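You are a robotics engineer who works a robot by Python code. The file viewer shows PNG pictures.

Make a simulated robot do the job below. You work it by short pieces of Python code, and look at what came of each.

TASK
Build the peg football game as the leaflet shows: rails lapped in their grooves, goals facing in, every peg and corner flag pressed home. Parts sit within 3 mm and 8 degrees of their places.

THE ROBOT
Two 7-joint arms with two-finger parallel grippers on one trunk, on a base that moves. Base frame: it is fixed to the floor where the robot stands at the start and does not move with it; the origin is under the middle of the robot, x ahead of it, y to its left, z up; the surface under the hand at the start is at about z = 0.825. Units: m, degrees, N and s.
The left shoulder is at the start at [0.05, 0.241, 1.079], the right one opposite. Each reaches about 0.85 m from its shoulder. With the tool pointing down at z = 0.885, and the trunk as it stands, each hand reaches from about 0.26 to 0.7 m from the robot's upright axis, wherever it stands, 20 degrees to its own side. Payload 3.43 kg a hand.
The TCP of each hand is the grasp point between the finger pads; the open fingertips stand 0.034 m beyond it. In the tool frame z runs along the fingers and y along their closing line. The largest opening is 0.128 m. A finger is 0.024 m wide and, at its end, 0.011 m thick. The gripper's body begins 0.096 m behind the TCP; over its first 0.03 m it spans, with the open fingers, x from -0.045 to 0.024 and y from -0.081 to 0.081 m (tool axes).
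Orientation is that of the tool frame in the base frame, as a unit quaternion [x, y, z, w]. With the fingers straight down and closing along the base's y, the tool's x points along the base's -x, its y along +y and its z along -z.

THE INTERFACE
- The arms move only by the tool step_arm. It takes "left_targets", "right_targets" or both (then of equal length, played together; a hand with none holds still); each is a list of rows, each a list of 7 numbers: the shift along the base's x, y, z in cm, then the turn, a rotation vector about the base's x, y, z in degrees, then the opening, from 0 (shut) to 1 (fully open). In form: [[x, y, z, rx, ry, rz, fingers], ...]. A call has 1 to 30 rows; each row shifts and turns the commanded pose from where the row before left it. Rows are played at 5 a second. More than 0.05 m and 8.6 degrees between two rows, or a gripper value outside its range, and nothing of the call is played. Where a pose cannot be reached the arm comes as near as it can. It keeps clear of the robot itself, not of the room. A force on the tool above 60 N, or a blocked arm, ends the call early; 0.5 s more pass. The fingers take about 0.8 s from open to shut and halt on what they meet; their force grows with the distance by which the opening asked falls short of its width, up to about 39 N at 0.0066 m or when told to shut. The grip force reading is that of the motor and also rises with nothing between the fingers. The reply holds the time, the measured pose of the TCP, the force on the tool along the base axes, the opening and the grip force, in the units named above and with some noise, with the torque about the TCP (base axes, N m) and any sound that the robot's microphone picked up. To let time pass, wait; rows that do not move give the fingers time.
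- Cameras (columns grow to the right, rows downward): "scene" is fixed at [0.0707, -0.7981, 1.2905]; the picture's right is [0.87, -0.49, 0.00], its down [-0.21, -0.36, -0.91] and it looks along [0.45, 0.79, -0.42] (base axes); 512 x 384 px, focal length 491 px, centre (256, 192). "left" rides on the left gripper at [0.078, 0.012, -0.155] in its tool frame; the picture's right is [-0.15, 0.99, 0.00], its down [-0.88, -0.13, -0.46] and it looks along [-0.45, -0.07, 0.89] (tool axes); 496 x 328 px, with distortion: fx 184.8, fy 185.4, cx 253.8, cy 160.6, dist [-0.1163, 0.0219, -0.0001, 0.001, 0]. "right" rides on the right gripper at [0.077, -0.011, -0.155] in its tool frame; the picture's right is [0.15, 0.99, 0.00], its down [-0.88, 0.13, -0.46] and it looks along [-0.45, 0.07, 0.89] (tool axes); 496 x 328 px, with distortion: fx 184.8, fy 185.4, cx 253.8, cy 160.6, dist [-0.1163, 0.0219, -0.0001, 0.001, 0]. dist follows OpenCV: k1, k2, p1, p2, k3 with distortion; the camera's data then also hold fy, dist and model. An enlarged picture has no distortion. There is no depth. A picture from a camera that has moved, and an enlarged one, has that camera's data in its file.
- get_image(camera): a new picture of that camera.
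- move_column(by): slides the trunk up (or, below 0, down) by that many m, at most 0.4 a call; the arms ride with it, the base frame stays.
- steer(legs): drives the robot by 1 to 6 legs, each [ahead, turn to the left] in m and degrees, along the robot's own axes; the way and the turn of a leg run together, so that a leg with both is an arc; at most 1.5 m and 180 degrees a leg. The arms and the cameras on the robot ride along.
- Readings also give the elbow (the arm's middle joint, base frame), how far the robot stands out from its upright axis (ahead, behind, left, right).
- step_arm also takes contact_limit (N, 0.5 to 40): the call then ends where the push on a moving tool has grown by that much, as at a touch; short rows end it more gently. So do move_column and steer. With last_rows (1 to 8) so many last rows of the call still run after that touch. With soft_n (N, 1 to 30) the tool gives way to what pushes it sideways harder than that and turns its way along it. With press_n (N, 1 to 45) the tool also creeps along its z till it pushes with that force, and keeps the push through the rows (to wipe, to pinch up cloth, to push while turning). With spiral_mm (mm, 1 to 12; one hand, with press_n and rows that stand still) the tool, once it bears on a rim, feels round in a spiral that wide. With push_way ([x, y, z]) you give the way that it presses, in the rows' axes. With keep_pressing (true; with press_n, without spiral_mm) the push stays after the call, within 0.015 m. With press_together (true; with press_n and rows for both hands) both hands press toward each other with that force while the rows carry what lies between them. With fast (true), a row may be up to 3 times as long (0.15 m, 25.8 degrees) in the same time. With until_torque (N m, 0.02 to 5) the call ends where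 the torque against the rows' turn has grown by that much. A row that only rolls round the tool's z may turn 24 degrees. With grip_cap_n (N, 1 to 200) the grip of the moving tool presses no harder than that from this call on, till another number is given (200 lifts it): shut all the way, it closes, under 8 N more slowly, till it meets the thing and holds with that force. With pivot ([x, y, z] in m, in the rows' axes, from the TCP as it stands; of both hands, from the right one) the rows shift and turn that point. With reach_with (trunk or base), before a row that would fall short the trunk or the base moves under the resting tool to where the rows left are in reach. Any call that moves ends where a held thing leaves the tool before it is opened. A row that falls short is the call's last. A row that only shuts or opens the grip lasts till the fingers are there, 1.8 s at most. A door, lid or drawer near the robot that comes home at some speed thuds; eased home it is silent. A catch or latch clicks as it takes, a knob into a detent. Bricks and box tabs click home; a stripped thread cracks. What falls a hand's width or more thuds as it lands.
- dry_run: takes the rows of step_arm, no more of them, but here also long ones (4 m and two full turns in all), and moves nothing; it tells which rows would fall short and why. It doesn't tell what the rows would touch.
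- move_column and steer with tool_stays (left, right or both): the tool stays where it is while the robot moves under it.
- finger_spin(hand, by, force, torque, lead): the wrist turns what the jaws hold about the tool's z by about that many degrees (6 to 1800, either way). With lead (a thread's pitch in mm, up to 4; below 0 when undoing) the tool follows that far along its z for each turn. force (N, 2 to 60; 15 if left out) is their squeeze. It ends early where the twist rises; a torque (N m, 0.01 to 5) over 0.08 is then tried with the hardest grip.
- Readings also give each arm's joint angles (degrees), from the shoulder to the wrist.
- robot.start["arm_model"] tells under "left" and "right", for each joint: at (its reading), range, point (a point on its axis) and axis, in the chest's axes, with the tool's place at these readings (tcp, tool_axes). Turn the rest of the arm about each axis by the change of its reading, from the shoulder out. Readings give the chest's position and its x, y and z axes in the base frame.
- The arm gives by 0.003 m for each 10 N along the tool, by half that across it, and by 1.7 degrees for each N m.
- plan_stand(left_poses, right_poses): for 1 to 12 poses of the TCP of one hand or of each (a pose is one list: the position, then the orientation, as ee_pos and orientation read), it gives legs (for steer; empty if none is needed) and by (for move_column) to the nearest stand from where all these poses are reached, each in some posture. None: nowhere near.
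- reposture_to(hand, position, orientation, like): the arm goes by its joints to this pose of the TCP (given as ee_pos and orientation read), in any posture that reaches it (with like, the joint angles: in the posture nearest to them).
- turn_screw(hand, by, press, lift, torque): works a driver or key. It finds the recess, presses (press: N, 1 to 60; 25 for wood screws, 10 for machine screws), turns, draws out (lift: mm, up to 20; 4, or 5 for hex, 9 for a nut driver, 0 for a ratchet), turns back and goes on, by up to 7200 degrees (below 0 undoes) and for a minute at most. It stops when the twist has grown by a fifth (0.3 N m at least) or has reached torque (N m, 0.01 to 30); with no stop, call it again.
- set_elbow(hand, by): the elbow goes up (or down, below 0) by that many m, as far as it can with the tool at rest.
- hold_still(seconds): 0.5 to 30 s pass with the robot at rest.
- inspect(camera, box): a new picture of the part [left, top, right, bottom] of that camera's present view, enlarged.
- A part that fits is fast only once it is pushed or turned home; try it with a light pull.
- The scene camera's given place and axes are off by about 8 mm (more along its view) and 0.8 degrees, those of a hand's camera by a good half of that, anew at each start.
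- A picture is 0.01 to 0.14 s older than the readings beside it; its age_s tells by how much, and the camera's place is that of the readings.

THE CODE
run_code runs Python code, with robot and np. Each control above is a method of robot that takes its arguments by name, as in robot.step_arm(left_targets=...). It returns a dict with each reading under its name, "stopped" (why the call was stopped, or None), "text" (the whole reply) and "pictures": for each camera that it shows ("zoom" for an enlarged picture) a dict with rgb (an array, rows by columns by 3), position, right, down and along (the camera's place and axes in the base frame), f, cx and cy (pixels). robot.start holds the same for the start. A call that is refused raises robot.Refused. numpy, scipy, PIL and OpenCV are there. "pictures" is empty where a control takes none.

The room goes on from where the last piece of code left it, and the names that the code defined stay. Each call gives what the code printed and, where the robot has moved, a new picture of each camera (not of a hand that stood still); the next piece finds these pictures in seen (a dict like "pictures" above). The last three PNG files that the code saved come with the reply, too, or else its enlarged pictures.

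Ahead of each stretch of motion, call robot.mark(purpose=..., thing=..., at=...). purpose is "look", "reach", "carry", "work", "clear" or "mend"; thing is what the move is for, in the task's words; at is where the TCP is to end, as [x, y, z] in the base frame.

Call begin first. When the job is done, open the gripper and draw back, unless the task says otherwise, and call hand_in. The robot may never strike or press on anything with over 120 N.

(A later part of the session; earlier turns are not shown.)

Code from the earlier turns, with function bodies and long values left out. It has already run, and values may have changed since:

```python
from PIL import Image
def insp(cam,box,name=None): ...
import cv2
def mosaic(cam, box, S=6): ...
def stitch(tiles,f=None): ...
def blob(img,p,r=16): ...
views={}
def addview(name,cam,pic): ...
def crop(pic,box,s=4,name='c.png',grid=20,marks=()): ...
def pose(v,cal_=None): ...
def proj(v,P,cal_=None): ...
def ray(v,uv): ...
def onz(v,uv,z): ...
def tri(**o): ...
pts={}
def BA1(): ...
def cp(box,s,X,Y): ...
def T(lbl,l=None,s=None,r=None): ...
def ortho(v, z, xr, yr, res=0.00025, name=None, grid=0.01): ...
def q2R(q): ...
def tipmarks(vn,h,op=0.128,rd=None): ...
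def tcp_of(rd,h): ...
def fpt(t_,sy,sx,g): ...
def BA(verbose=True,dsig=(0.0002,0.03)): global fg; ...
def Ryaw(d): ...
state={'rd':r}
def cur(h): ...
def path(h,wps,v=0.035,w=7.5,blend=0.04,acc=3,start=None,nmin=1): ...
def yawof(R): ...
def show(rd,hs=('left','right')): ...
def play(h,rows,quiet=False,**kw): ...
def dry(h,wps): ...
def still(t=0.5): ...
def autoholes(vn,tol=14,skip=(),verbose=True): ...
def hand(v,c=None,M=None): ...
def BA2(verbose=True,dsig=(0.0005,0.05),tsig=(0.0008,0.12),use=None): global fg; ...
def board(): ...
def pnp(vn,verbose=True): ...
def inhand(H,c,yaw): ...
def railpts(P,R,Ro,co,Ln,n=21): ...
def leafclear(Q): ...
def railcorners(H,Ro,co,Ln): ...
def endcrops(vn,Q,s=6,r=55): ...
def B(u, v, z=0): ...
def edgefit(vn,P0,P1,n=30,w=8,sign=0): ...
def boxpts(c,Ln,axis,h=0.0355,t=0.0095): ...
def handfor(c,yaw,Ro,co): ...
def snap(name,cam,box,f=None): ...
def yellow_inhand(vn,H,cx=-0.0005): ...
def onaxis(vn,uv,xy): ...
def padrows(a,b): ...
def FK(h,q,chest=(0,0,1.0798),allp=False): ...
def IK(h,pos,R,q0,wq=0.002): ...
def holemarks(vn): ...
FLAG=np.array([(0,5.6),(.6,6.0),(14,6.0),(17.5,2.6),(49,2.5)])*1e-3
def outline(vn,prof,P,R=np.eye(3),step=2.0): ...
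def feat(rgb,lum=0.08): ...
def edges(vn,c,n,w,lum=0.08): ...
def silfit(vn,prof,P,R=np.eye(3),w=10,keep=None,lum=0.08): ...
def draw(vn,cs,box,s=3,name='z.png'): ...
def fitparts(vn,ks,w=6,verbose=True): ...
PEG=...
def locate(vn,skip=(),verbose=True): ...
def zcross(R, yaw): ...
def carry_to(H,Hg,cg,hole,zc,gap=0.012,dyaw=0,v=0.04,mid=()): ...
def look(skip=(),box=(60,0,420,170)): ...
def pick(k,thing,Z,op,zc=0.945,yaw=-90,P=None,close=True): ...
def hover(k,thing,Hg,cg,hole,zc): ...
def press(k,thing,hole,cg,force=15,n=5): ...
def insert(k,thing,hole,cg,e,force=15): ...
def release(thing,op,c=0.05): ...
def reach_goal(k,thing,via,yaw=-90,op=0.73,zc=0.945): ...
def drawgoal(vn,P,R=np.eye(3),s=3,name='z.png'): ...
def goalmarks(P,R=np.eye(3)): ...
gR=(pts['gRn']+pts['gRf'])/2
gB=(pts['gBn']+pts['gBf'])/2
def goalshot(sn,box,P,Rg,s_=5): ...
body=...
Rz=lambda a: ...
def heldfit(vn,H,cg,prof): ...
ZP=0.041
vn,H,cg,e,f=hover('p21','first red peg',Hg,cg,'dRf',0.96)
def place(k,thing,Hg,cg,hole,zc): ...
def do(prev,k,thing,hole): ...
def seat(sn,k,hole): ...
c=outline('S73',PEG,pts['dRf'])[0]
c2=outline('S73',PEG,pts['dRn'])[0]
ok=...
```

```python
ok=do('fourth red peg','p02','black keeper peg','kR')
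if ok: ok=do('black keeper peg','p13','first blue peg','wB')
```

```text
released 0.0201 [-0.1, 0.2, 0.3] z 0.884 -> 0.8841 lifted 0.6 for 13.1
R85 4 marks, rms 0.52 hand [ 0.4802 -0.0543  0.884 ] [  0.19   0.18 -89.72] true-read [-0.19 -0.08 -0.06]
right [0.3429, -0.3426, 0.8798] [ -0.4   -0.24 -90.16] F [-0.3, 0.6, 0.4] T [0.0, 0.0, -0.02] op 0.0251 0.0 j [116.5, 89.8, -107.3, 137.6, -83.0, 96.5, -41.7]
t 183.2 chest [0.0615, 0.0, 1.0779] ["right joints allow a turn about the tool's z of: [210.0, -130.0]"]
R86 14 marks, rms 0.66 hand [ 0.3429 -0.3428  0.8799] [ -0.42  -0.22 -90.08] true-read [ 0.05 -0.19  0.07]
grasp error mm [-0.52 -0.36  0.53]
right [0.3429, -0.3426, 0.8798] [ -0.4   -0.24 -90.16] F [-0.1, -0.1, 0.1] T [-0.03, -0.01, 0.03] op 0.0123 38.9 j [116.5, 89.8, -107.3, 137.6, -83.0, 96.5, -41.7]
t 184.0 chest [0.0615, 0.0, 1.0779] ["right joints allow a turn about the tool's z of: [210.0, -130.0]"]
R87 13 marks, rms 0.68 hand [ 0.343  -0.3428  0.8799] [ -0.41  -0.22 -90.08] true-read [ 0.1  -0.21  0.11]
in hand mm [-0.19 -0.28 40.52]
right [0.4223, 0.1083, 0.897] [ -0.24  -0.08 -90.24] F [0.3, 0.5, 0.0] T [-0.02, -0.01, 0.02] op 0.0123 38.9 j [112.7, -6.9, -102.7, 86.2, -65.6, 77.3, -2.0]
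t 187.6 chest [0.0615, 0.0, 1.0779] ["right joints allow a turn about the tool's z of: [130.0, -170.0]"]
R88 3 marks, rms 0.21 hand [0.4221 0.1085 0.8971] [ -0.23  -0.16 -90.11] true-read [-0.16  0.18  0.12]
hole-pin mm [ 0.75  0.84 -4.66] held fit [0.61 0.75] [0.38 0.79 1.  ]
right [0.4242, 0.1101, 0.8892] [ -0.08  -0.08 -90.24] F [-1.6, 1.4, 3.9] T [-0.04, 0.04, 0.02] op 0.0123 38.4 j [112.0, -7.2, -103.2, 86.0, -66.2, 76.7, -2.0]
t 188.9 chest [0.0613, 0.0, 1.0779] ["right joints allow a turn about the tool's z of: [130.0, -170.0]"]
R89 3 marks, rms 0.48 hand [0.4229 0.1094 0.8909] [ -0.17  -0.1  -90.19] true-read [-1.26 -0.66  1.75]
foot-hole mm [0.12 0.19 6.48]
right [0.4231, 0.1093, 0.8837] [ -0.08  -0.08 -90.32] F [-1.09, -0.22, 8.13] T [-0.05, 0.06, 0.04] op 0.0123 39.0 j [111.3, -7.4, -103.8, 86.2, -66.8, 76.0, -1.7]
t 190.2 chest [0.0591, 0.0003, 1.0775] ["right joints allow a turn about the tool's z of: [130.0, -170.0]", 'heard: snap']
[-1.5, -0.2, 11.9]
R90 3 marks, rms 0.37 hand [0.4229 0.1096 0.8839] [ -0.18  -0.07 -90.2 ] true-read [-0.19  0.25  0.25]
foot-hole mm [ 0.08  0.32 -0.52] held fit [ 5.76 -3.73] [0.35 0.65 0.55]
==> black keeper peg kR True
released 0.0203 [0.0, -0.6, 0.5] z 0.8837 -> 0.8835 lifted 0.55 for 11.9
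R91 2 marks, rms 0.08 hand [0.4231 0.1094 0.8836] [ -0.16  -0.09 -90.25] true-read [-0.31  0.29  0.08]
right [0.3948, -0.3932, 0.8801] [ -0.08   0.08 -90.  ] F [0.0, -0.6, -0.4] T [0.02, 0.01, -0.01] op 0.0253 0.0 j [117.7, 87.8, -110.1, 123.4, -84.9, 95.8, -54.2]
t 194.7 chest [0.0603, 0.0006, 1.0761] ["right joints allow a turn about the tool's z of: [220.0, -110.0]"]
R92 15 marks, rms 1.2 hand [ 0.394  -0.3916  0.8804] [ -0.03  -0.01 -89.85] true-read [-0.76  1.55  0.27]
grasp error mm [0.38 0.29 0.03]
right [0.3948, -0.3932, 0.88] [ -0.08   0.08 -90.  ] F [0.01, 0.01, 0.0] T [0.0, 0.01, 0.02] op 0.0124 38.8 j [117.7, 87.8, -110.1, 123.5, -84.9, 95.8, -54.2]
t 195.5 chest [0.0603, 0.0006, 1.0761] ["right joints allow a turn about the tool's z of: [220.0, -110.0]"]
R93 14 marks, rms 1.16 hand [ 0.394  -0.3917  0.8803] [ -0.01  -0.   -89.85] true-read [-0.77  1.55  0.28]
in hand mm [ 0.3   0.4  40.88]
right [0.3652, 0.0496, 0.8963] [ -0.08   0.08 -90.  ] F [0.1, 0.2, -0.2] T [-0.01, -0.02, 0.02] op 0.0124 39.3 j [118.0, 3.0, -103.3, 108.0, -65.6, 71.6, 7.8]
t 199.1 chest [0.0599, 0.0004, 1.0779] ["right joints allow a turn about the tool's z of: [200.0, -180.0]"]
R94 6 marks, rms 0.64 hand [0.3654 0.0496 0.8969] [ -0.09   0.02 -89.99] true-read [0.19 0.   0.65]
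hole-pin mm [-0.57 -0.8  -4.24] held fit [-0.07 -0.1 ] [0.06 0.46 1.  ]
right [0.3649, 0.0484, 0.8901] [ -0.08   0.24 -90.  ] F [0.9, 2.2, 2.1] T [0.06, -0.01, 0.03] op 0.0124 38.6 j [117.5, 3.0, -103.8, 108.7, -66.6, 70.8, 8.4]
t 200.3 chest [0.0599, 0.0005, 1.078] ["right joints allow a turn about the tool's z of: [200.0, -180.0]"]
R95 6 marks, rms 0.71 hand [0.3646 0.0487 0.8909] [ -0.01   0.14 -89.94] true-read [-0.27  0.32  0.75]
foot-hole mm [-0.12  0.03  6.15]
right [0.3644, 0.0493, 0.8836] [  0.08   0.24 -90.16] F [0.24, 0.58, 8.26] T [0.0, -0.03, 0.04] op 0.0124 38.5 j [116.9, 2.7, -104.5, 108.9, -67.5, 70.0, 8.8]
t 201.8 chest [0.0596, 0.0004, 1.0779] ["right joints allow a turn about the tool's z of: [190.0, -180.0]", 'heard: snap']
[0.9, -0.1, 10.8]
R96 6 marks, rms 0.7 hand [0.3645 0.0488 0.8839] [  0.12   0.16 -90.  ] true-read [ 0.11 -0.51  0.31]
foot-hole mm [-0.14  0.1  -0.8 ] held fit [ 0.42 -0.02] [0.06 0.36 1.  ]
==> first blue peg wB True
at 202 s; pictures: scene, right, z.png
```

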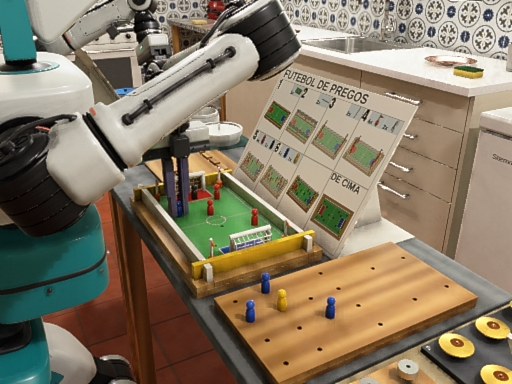

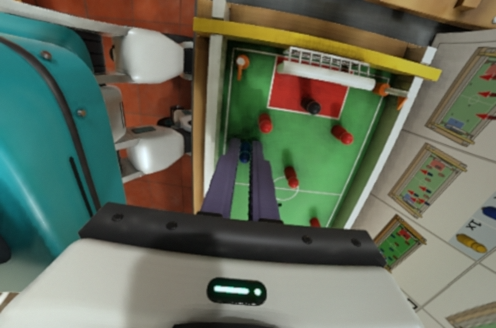

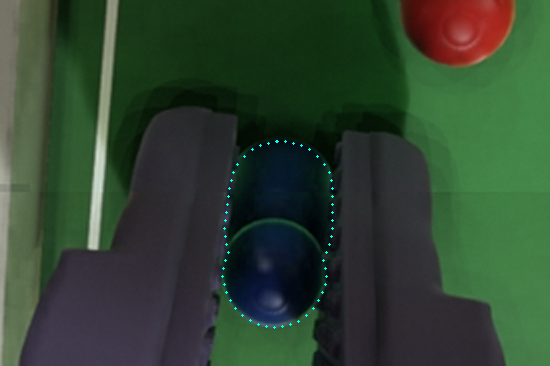

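```python
ok=do('first blue peg','p22','second blue peg','cB')
if ok: ok=do('second blue peg','p01','third blue peg','dBn')
```

```text
released 0.0204 [-0.9, -0.2, 0.1] z 0.8836 -> 0.8835 lifted 0.49 for 10.8
R97 6 marks, rms 0.72 hand [0.3643 0.0487 0.8838] [  0.14   0.16 -89.97] true-read [ 0.11 -0.53  0.32]
right [0.4464, -0.3441, 0.8805] [ -0.08  -0.24 -89.92] F [-0.5, -1.4, -0.2] T [0.01, -0.05, 0.05] op 0.0252 0.0 j [118.8, 72.2, -115.1, 116.7, -81.4, 88.7, -47.6]
t 206.8 chest [0.0597, 0.0007, 1.075] ["right joints allow a turn about the tool's z of: [220.0, -120.0]"]
R98 16 marks, rms 1.05 hand [ 0.4463 -0.343   0.8808] [ -0.08  -0.19 -89.71] true-read [-0.07  1.14  0.28]
grasp error mm [ 0.03 -0.34 -0.38]
right [0.4465, -0.3441, 0.8805] [ -0.08  -0.24 -89.92] F [-0.16, -0.26, 0.08] T [0.03, 0.01, -0.03] op 0.0124 39.1 j [118.8, 72.2, -115.1, 116.7, -81.4, 88.7, -47.6]
t 207.6 chest [0.0597, 0.0007, 1.075] ["right joints allow a turn about the tool's z of: [220.0, -120.0]"]
R99 16 marks, rms 1.02 hand [ 0.4463 -0.3429  0.8808] [ -0.08  -0.19 -89.72] true-read [-0.16  1.16  0.28]
in hand mm [-0.22  0.08 41.38]
right [0.424, -0.0306, 0.8977] [ -0.08  -0.24 -90.  ] F [-0.9, 0.0, 0.0] T [-0.02, 0.01, 0.01] op 0.0124 39.1 j [115.3, 18.3, -105.9, 110.2, -69.3, 75.6, -4.2]
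t 210.7 chest [0.0594, -0.0013, 1.0783] ["right joints allow a turn about the tool's z of: [220.0, -170.0]"]
R100 5 marks, rms 0.7 hand [ 0.423  -0.0307  0.8983] [ -0.06  -0.21 -89.9 ] true-read [-1.02 -0.12  0.63]
hole-pin mm [-0.28  0.28 -5.13] held fit [-0.58 -0.49] [0.25 0.65 1.  ]
right [0.4216, -0.0309, 0.8906] [ -0.41  -0.24 -90.  ] F [-2.2, 0.3, 5.0] T [0.02, 0.1, 0.02] op 0.0124 39.2 j [114.6, 18.2, -106.4, 110.3, -70.0, 75.1, -4.0]
t 211.9 chest [0.0591, -0.0013, 1.0783] ["right joints allow a turn about the tool's z of: [220.0, -170.0]"]
R101 5 marks, rms 0.52 hand [ 0.4227 -0.0305  0.8913] [ -0.25  -0.19 -89.86] true-read [1.06 0.36 0.71]
foot-hole mm [-0.18 -0.05  6.11]
right [0.4232, -0.0303, 0.884] [ -0.32  -0.16 -90.  ] F [-2.26, -0.32, 8.51] T [-0.03, 0.13, -0.01] op 0.0124 39.0 j [113.9, 18.0, -106.9, 110.5, -71.0, 74.4, -3.6]
t 213.3 chest [0.0596, -0.0002, 1.0781] ["right joints allow a turn about the tool's z of: [220.0, -170.0]", 'heard: snap']
[-2.1, -0.7, 10.7]
R102 4 marks, rms 0.31 hand [ 0.4226 -0.0306  0.8849] [ -0.23  -0.15 -89.92] true-read [-0.56 -0.27  0.93]
foot-hole mm [-0.17 -0.06 -0.27] held fit [0.1  0.05] [0.21 0.33 1.  ]
==> second blue peg cB True
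released 0.0203 [0.2, -0.5, 0.5] z 0.884 -> 0.8849 lifted 0.48 for 10.7
R103 4 marks, rms 0.36 hand [ 0.4235 -0.0313  0.8848] [ -0.27  -0.17 -89.96] true-read [-0.18  0.7  -0.06]
right [0.3397, -0.2956, 0.8786] [  0.49  -0.   -89.92] F [0.1, 0.0, 1.2] T [0.01, -0.01, 0.01] op 0.0253 0.1 j [117.8, 81.2, -110.0, 141.7, -81.8, 91.3, -30.2]
t 216.9 chest [0.0593, 0.0, 1.0791] ["right joints allow a turn about the tool's z of: [200.0, -140.0]"]
R104 11 marks, rms 0.84 hand [ 0.3409 -0.2949  0.8789] [  0.36   0.12 -89.75] true-read [1.18 0.75 0.33]
grasp error mm [ 1.62 -0.55  1.47]
right [0.3429, -0.2953, 0.8805] [  0.49  -0.   -89.92] F [-0.1, -0.9, 0.1] T [-0.02, 0.0, 0.0] op 0.0121 38.8 j [118.0, 80.8, -109.7, 141.2, -81.4, 91.4, -30.4]
t 217.6 chest [0.0594, 0.0, 1.0791] ["right joints allow a turn about the tool's z of: [200.0, -140.0]"]
R105 10 marks, rms 0.98 hand [ 0.3432 -0.2949  0.8808] [  0.45  -0.   -89.82] true-read [0.31 0.4  0.31]
in hand mm [-0.51 -1.04 41.41]
right [0.3792, -0.0914, 0.8973] [  0.49  -0.   -89.92] F [-0.4, 0.2, -0.1] T [0.01, -0.02, 0.02] op 0.0121 38.6 j [118.2, 30.5, -106.8, 126.1, -71.4, 74.9, -0.6]
t 220.3 chest [0.0598, 0.0009, 1.0774] ["right joints allow a turn about the tool's z of: [210.0, -170.0]"]
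R106 4 marks, rms 0.44 hand [ 0.3801 -0.0906  0.8973] [  0.41   0.02 -89.84] true-read [ 0.89  0.77 -0.01]
hole-pin mm [ 0.21  0.34 -4.05] held fit [1.04 1.2 ] [1.13 0.58 0.95]
right [0.3808, -0.0901, 0.8916] [  0.49  -0.   -89.92] F [-0.6, -0.2, 3.3] T [0.0, 0.02, 0.0] op 0.0121 39.0 j [117.6, 30.2, -107.3, 126.1, -72.3, 74.4, -0.2]
t 221.4 chest [0.0597, 0.0009, 1.0775] ["right joints allow a turn about the tool's z of: [210.0, -170.0]"]
R107 4 marks, rms 0.44 hand [ 0.3805 -0.0899  0.8919] [  0.38   0.   -89.91] true-read [-0.34  0.19  0.32]
foot-hole mm [0.08 0.11 6.67]
right [0.3802, -0.0898, 0.8842] [  0.57  -0.08 -90.  ] F [-0.72, -1.18, 8.14] T [-0.13, 0.02, 0.0] op 0.0121 39.7 j [116.7, 30.0, -107.9, 126.3, -73.6, 73.8, 0.4]
t 222.9 chest [0.0593, 0.0009, 1.0775] ["right joints allow a turn about the tool's z of: [210.0, -170.0]", 'heard: snap']
[-2.0, -1.8, 11.8]
R108 4 marks, rms 0.51 hand [ 0.3803 -0.0898  0.8845] [  0.5   -0.1  -89.99] true-read [0.1  0.05 0.33]
foot-hole mm [ 0.01  0.19 -0.71] held fit [0.5  0.54] [0.76 0.38 0.97]
==> third blue peg dBn True
at 223 s; pictures: scene, right, z.png
```

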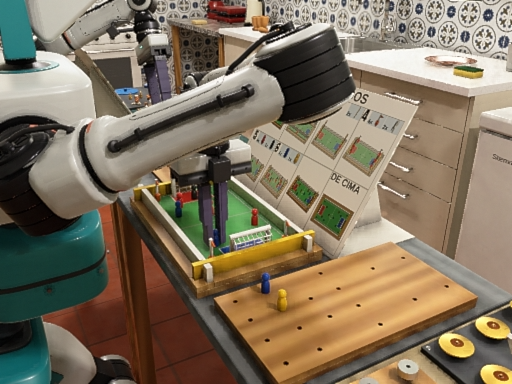

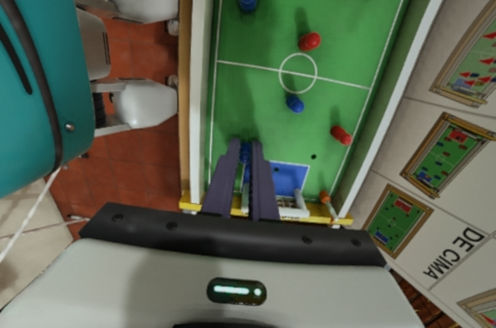

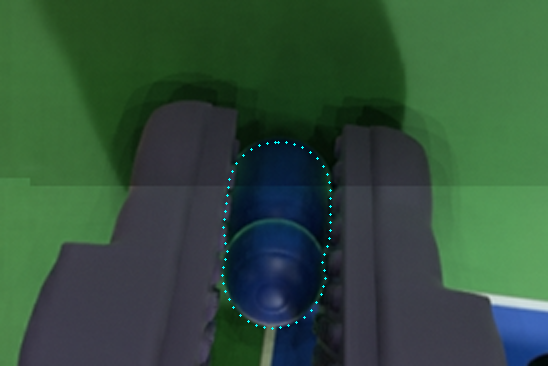

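```python
ok=do('third blue peg','p10','fourth blue peg','dBf')
if ok: ok=do('fourth blue peg','p11','yellow keeper peg','kB')
```

```text
released 0.02 [-0.2, -0.3, 0.7] z 0.8842 -> 0.886 lifted 0.54 for 11.8
R109 4 marks, rms 0.48 hand [ 0.3805 -0.0899  0.8857] [  0.03   0.18 -89.97] true-read [-0.88  0.8  -0.33]
right [0.3961, -0.2494, 0.8803] [  0.08  -0.08 -90.4 ] F [0.4, -0.1, 0.4] T [0.0, 0.03, 0.02] op 0.0255 0.0 j [117.4, 63.7, -112.2, 131.5, -79.5, 84.3, -24.7]
t 226.2 chest [0.0601, 0.0, 1.0786] ["right joints allow a turn about the tool's z of: [200.0, -140.0]"]
R110 10 marks, rms 1.02 hand [ 0.395  -0.2485  0.8798] [  0.1   -0.11 -90.18] true-read [-1.12  0.86 -0.5 ]
grasp error mm [-0.51  1.08  0.6 ]
right [0.3928, -0.2478, 0.881] [  0.08  -0.08 -90.4 ] F [0.1, 0.5, -0.3] T [-0.02, 0.0, 0.0] op 0.012 39.3 j [117.4, 63.7, -112.1, 131.7, -79.5, 84.3, -24.5]
t 227.2 chest [0.0601, 0.0, 1.0786] ["right joints allow a turn about the tool's z of: [200.0, -140.0]"]
R111 9 marks, rms 0.92 hand [ 0.3942 -0.248   0.8798] [  0.09  -0.11 -90.17] true-read [ 1.38 -0.2  -1.22]
in hand mm [ 0.62  0.23 40.38]
right [0.4629, -0.0918, 0.897] [  0.08  -0.08 -90.4 ] F [-0.5, -0.9, -0.6] T [-0.03, -0.02, 0.0] op 0.012 38.8 j [113.5, 28.6, -107.1, 108.9, -72.1, 78.7, -14.2]
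t 229.7 chest [0.0596, 0.0007, 1.0788] ["right joints allow a turn about the tool's z of: [210.0, -160.0]"]
R112 6 marks, rms 0.56 hand [ 0.4636 -0.0916  0.8974] [  0.13  -0.03 -90.27] true-read [0.72 0.17 0.36]
hole-pin mm [ 0.84  0.23 -5.16] held fit [ 0.19 -0.08] [0.25 0.63 1.  ]
right [0.4649, -0.0927, 0.8893] [ -0.08  -0.08 -90.32] F [-2.3, -1.2, 5.2] T [-0.05, 0.1, 0.0] op 0.012 39.0 j [112.6, 28.2, -107.6, 108.5, -72.8, 78.3, -14.3]
t 230.8 chest [0.0591, 0.0006, 1.0789] ["right joints allow a turn about the tool's z of: [210.0, -160.0]"]
R113 6 marks, rms 0.62 hand [ 0.4644 -0.0912  0.89  ] [ -0.12  -0.12 -90.21] true-read [-0.45  1.5   0.72]
foot-hole mm [-0.21  0.15  5.82]
right [0.465, -0.0913, 0.8837] [  0.16  -0.32 -90.32] F [-2.52, -2.37, 8.82] T [-0.14, 0.11, 0.03] op 0.012 39.0 j [112.0, 28.0, -108.0, 108.8, -73.9, 77.7, -13.8]
t 232.2 chest [0.0612, -0.0008, 1.0786] ["right joints allow a turn about the tool's z of: [210.0, -160.0]", 'heard: snap']
[-2.6, -3.7, 11.2]
R114 5 marks, rms 0.74 hand [ 0.4644 -0.0911  0.8835] [  0.21  -0.34 -90.29] true-read [-0.6   0.24 -0.16]
foot-hole mm [-0.02  0.13 -0.66] held fit [0.02 0.22] [-0.03  0.15  1.  ]
==> fourth blue peg dBf True
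released 0.0204 [0.0, 1.3, 0.0] z 0.8837 -> 0.8826 lifted 0.51 for 11.2
R115 4 marks, rms 0.24 hand [ 0.465  -0.09    0.8829] [  0.15  -0.38 -90.24] true-read [-0.84  1.03  0.29]
right [0.3952, -0.2967, 0.8816] [  0.     0.16 -89.84] F [-0.3, 0.4, 0.0] T [-0.04, -0.01, 0.0] op 0.0253 0.0 j [116.1, 73.4, -110.5, 130.4, -81.4, 88.9, -34.5]
t 235.9 chest [0.0605, -0.0004, 1.0802] ["right joints allow a turn about the tool's z of: [200.0, -130.0]"]
R116 11 marks, rms 0.88 hand [ 0.3944 -0.2959  0.8806] [ -0.08   0.15 -89.66] true-read [-0.83  0.76 -0.98]
grasp error mm [-0.04  0.31 -0.22]
right [0.3953, -0.2967, 0.8813] [  0.     0.16 -89.84] F [0.03, -0.1, -0.09] T [0.02, 0.0, 0.01] op 0.0124 38.5 j [116.0, 73.4, -110.5, 130.4, -81.4, 88.8, -34.5]
t 236.7 chest [0.0605, -0.0004, 1.0802] ["right joints allow a turn about the tool's z of: [200.0, -130.0]"]
R117 11 marks, rms 0.88 hand [ 0.3946 -0.2958  0.8804] [ -0.06   0.16 -89.7 ] true-read [-0.72  0.89 -0.91]
in hand mm [ 0.07 -0.21 40.99]
right [0.4219, -0.1158, 0.8948] [  0.     0.16 -89.84] F [0.8, -0.4, 0.5] T [0.02, 0.02, 0.01] op 0.0124 38.9 j [115.9, 34.8, -107.8, 119.8, -72.5, 77.8, -10.3]
t 239.1 chest [0.0604, -0.0003, 1.0795] ["right joints allow a turn about the tool's z of: [210.0, -160.0]"]
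R118 6 marks, rms 0.67 hand [ 0.4218 -0.1156  0.8961] [  0.     0.12 -89.83] true-read [-0.08  0.19  1.26]
hole-pin mm [ 0.78  0.65 -3.16] held fit [ 0.75 -1.07] [1.27 0.58 1.  ]
right [0.422, -0.114, 0.8906] [ -0.16   0.16 -89.84] F [-2.1, 0.3, 1.7] T [0.05, 0.1, 0.0] op 0.0124 39.5 j [115.3, 34.6, -108.1, 119.5, -73.0, 77.5, -10.4]
t 240.2 chest [0.0603, -0.0004, 1.0795] ["right joints allow a turn about the tool's z of: [200.0, -160.0]"]
R119 6 marks, rms 0.68 hand [ 0.4228 -0.1152  0.8917] [ -0.21   0.11 -89.81] true-read [ 0.81 -1.2   1.05]
foot-hole mm [ 0.05 -0.04  6.75]
right [0.4231, -0.1155, 0.883] [ -0.24   0.24 -89.92] F [-2.89, -0.2, 8.26] T [0.02, 0.09, 0.0] op 0.0124 39.5 j [114.4, 34.6, -108.6, 119.8, -74.2, 76.7, -10.1]
t 241.7 chest [0.0594, 0.0002, 1.0788] ["right joints allow a turn about the tool's z of: [200.0, -160.0]", 'heard: snap']
[-3.2, -0.5, 10.5]
R120 6 marks, rms 0.71 hand [ 0.4227 -0.1153  0.884 ] [ -0.21   0.24 -89.82] true-read [-0.36  0.2   1.  ]
foot-hole mm [-0.01 -0.04 -0.9 ] held fit [-0.26  0.64] [0.85 0.15 1.  ]
==> yellow keeper peg kB True
at 242 s; pictures: scene, right, z.png
```

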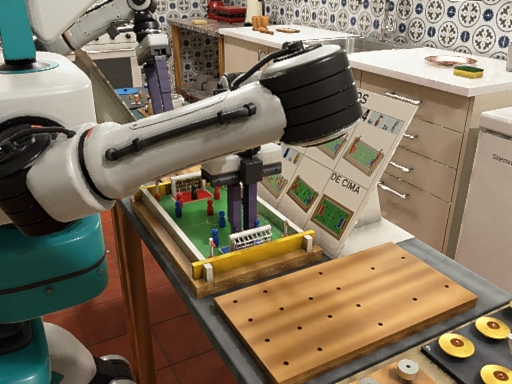

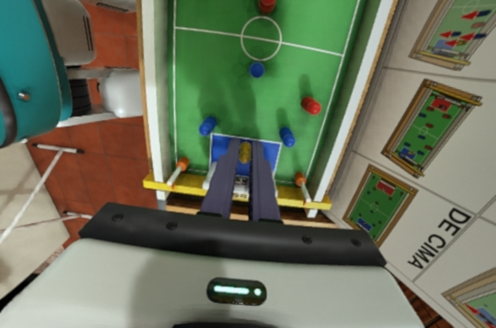

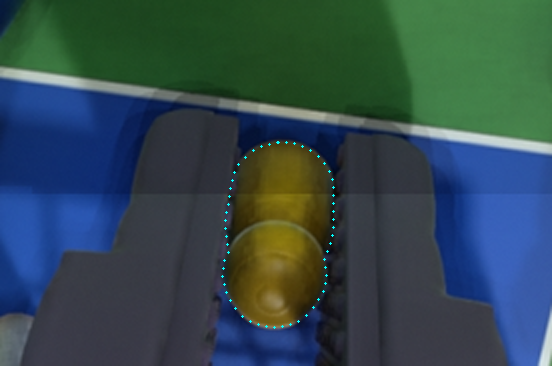

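```python
release('yellow keeper peg',0.16)
vn,H=look(skip=('p11',))
robot.mark(purpose="clear",thing="finished peg football game",at=[0.45,-0.17,1.06])
rows,poses=path('right',[((H[1][0],H[1][1],0.965),H[0],0.16),((0.45,-0.17,1.06),Ryaw(-20),1.0)],v=0.035,blend=0.02,start=(H[1],H[0]))
t=robot.dry_run(right_targets=rows)['text']; print(t,min(leafclear(P+body@R.T) for P,R in poses)); assert 'every row' in t
rd=play('right',rows); rd=still(1.0); show(rd)
v=snap('RF','right',[180,0,496,200],900); H=locate('RF')
lv=snap('LF','left',[50,55,200,170],1400)
Image.fromarray(views['RF']['pic']['rgb']).save('c1.png'); Image.fromarray(lv['pic']['rgb']).save('z.png')
```

```text
released 0.0202 [-0.2, -0.1, -0.6] z 0.883 -> 0.8834 lifted 0.48 for 10.5
R121 6 marks, rms 0.7 hand [ 0.4239 -0.1159  0.8839] [ -0.22   0.24 -89.87] true-read [-0.1   0.5   0.47]
every row is in reach 0.07804808100260642
right [0.4506, -0.1701, 1.0617] [  0.38  -0.17 -20.04] F [0.5, 0.2, 0.7] T [-0.03, -0.02, 0.02] op 0.1281 0.0 j [121.3, 40.8, -88.2, 103.5, -61.1, 105.0, -92.8]
t 246.1 chest [0.0594, -0.0006, 1.0776] ["right joints allow a turn about the tool's z of: [290.0, -80.0]"]
left [0.4509, 0.3702, 0.9999] [-19.81  -0.19   0.27] F [-0.09, -0.03, 0.14] T [-0.01, 0.04, -0.02] op 0.0763 0.2 j [99.0, 78.0, -73.8, 99.8, 115.1, -105.1, 29.9]
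right [0.4503, -0.1699, 1.0618] [  0.38  -0.17 -20.15] F [-0.19, -0.11, -0.04] T [0.01, 0.01, 0.02] op 0.1281 0.2 j [121.3, 40.8, -88.2, 103.5, -61.0, 105.0, -92.7]
t 247.1 chest [0.0594, -0.0006, 1.0776] []
RF 23 marks, rms 0.62 hand [ 0.4497 -0.1696  1.0601] [  0.38  -0.12 -20.06] true-read [-0.61  0.25 -1.65]
at 247 s; pictures: scene, right, c1.png
```

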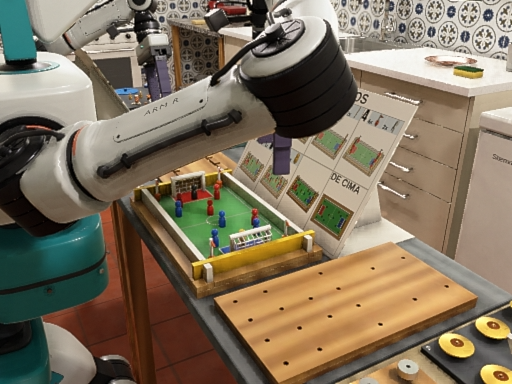

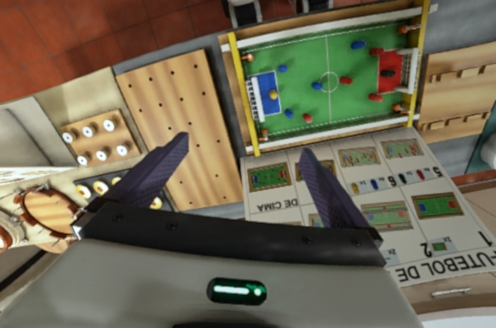

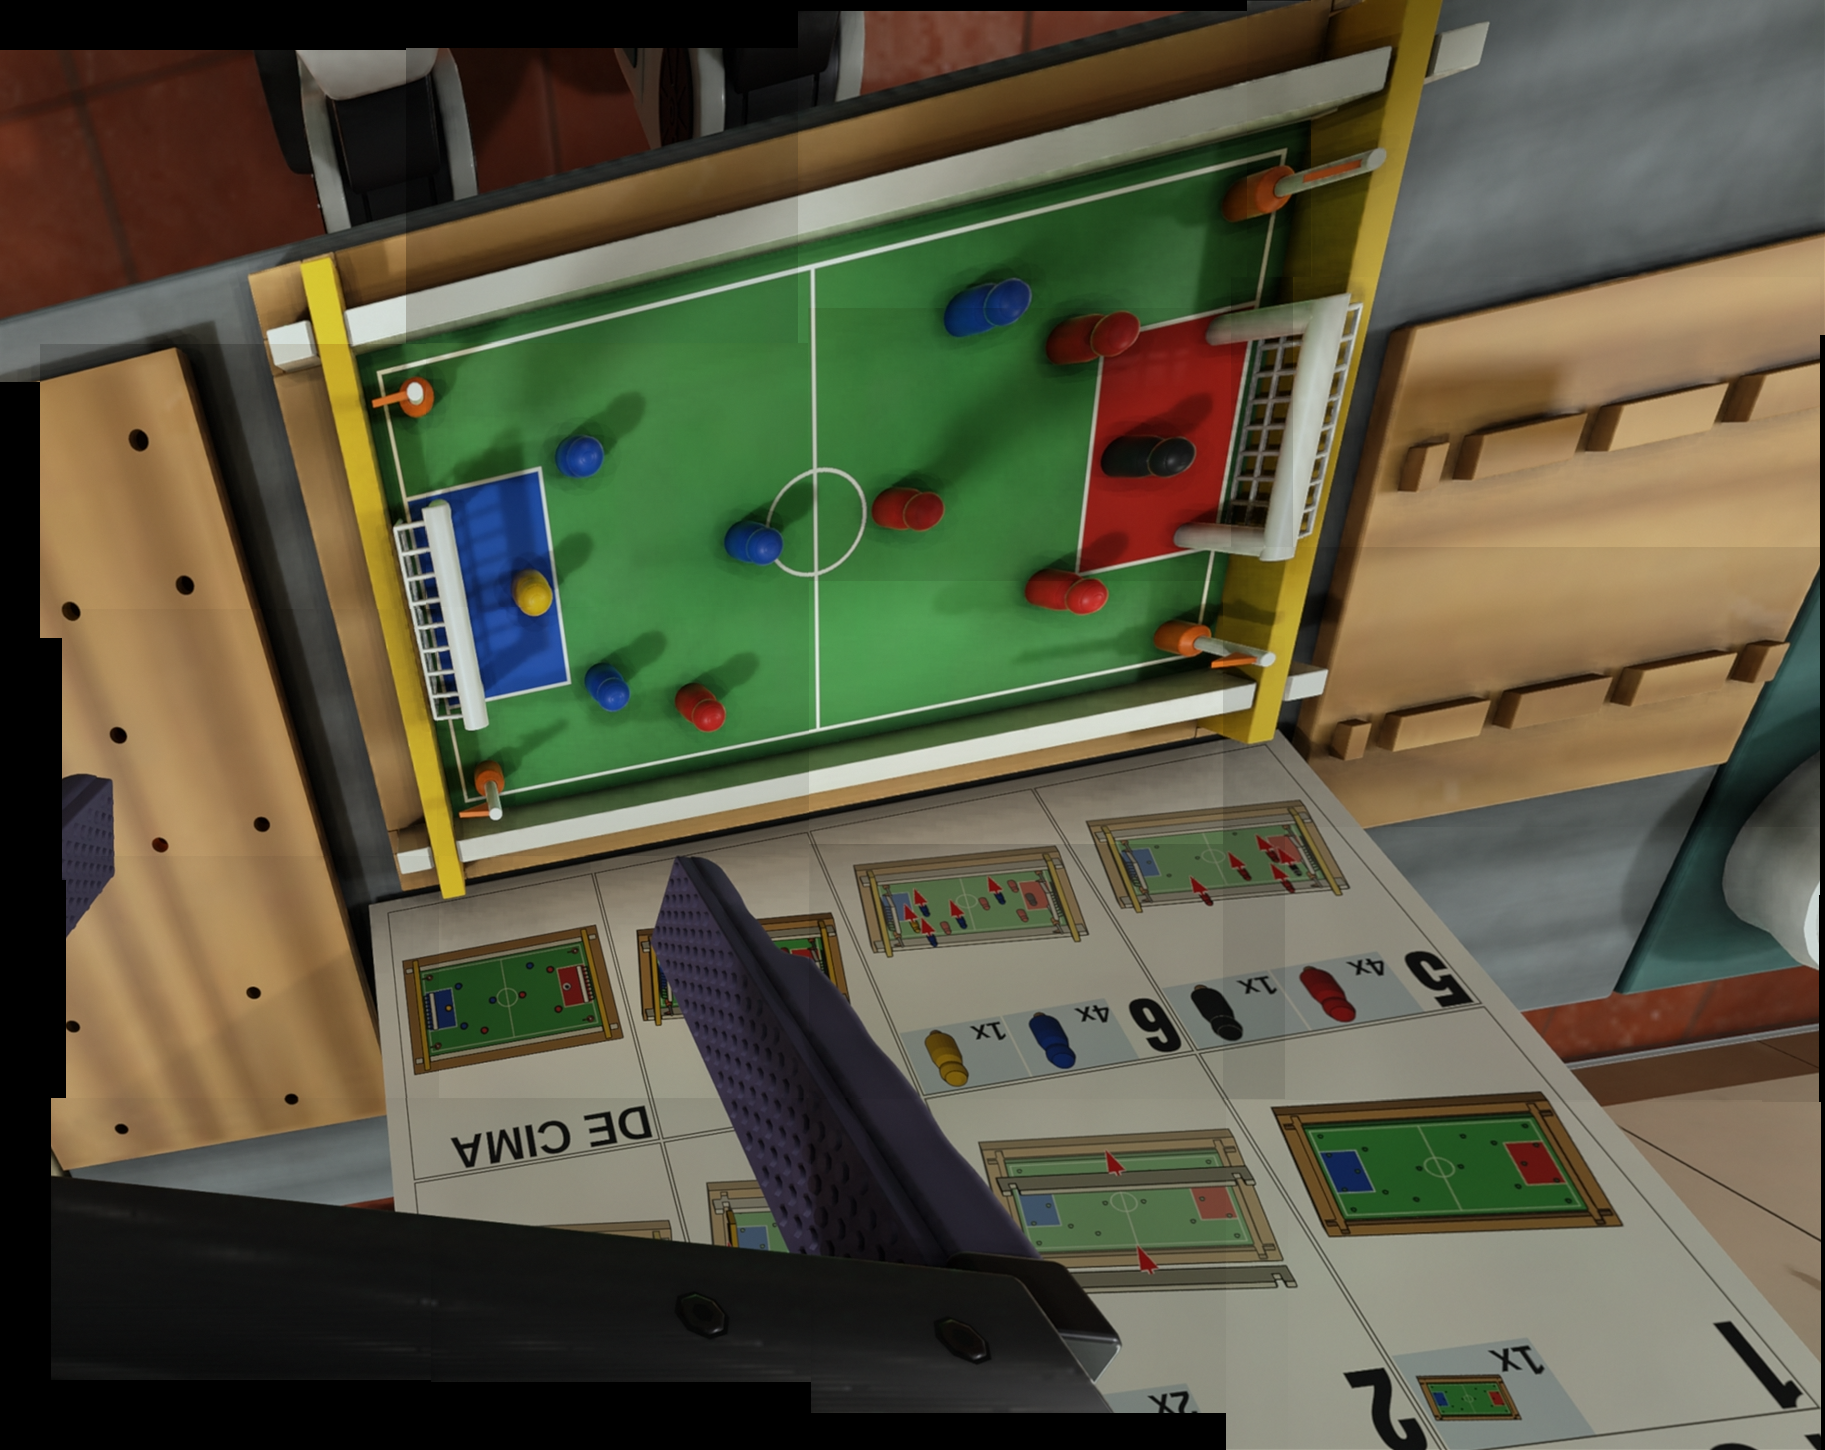

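```python
s=snap('SF','scene',[125,160,330,300])
locate('LF')
placed=dict(F3='fBf',F2='fRf',F1='fRn',F0='fBn',p21='dRf',p12='dRn',p03='cR',p00='wR',p02='kR',p13='wB',p22='cB',p01='dBn',p10='dBf',p11='kB')
cs=[]
for k,h in placed.items():
    prof=PEG if k[0]=='p' else FLAG; mid=pts[h]+[0,0,.015]; o={}
    for vn in('SF','RF','LF'):
        sh,gr,md,ok,c=silfit(vn,prof,pts[h],w=4)
        if md<0.8 and ok>0.6: o[vn]=proj(vn,mid)+sh
    if len(o)>1: P,e=tri(**o); print(k,h,'off mm',np.round((P-mid)*1e3,2),list(o))
    else: print(k,h,'only',list(o))
    cs.append(outline('SF',prof,pts[h])[0])
mk=np.vstack([boxpts((s_*0.0947,0,0.0257),0.3702,'y')[::2] for s_ in(1,-1)]+[boxpts((0,s_*0.1648,0.0257),0.23,'x')[::2] for s_ in(1,-1)])
cs+=[np.repeat(proj('SF',m),2,0) for m in goalmarks(gR)[:4]+goalmarks(gB,Rz(180))[:4]]
im=draw('SF',cs,[0,0,1230,850],1.6,None)
for q in proj('SF',mk): cv2.drawMarker(im,(int((q[0]+.5)*1.6),int((q[1]+.5)*1.6)),(255,0,255),cv2.MARKER_CROSS,9,1)
Image.fromarray(im).save('z.png')
```

```text
LF 26 marks, rms 0.94 hand [0.4503 0.3708 1.0003] [-19.66  -0.19   0.24] true-read [-0.56  0.56  0.44]
F3 fBf off mm [ 0.19  0.14 -0.06] ['RF', 'LF']
F2 fRf off mm [ 0.09 -0.18  0.26] ['SF', 'RF', 'LF']
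F1 fRn off mm [ 0.1  -0.31  0.33] ['SF', 'RF', 'LF']
F0 fBn off mm [ 0.24 -0.16  0.  ] ['SF', 'RF', 'LF']
p21 dRf off mm [ 0.03 -0.15  0.36] ['SF', 'RF', 'LF']
p12 dRn off mm [ 0.11 -0.58 -0.16] ['SF', 'RF', 'LF']
p03 cR off mm [ 0.13 -0.06 -0.54] ['SF', 'RF', 'LF']
p00 wR off mm [ 0.12  0.14 -0.59] ['SF', 'RF', 'LF']
p02 kR off mm [ 0.17 -0.25  0.36] ['SF', 'RF']
p13 wB off mm [ 0.11 -0.06 -0.26] ['SF', 'RF', 'LF']
p22 cB off mm [ 0.14 -0.02 -0.46] ['SF', 'RF', 'LF']
p01 dBn off mm [ 0.18  0.21 -0.4 ] ['SF', 'RF', 'LF']
p10 dBf off mm [ 0.07  0.37 -0.36] ['SF', 'RF', 'LF']
p11 kB off mm [ 0.31  0.2  -0.34] ['SF', 'RF', 'LF']
at 247 s; pictures: z.png
```

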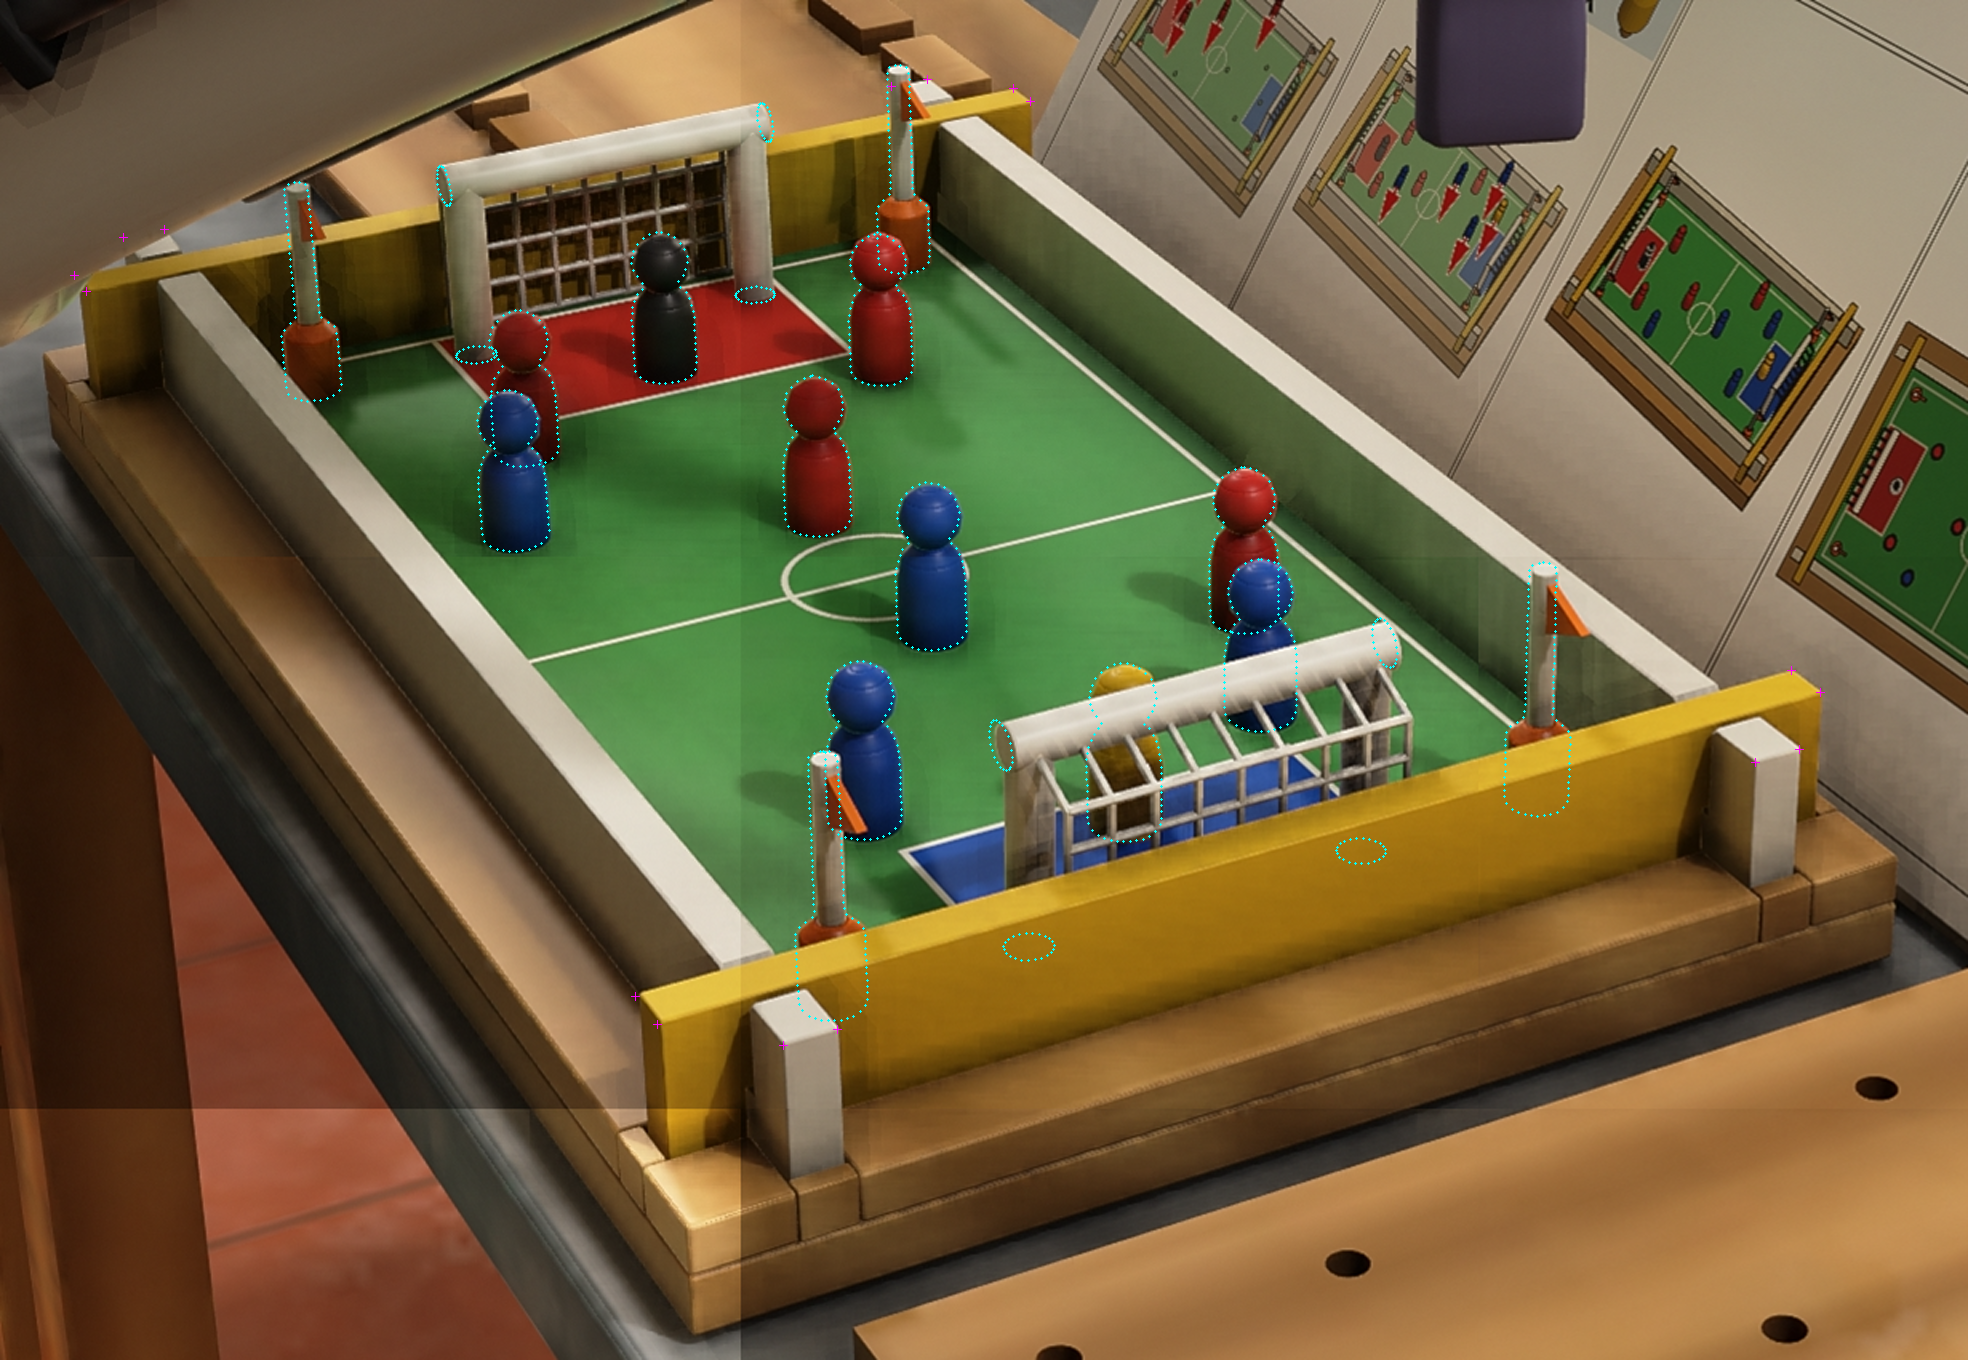

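Request:
hand_in()

```text
Handed in.
```

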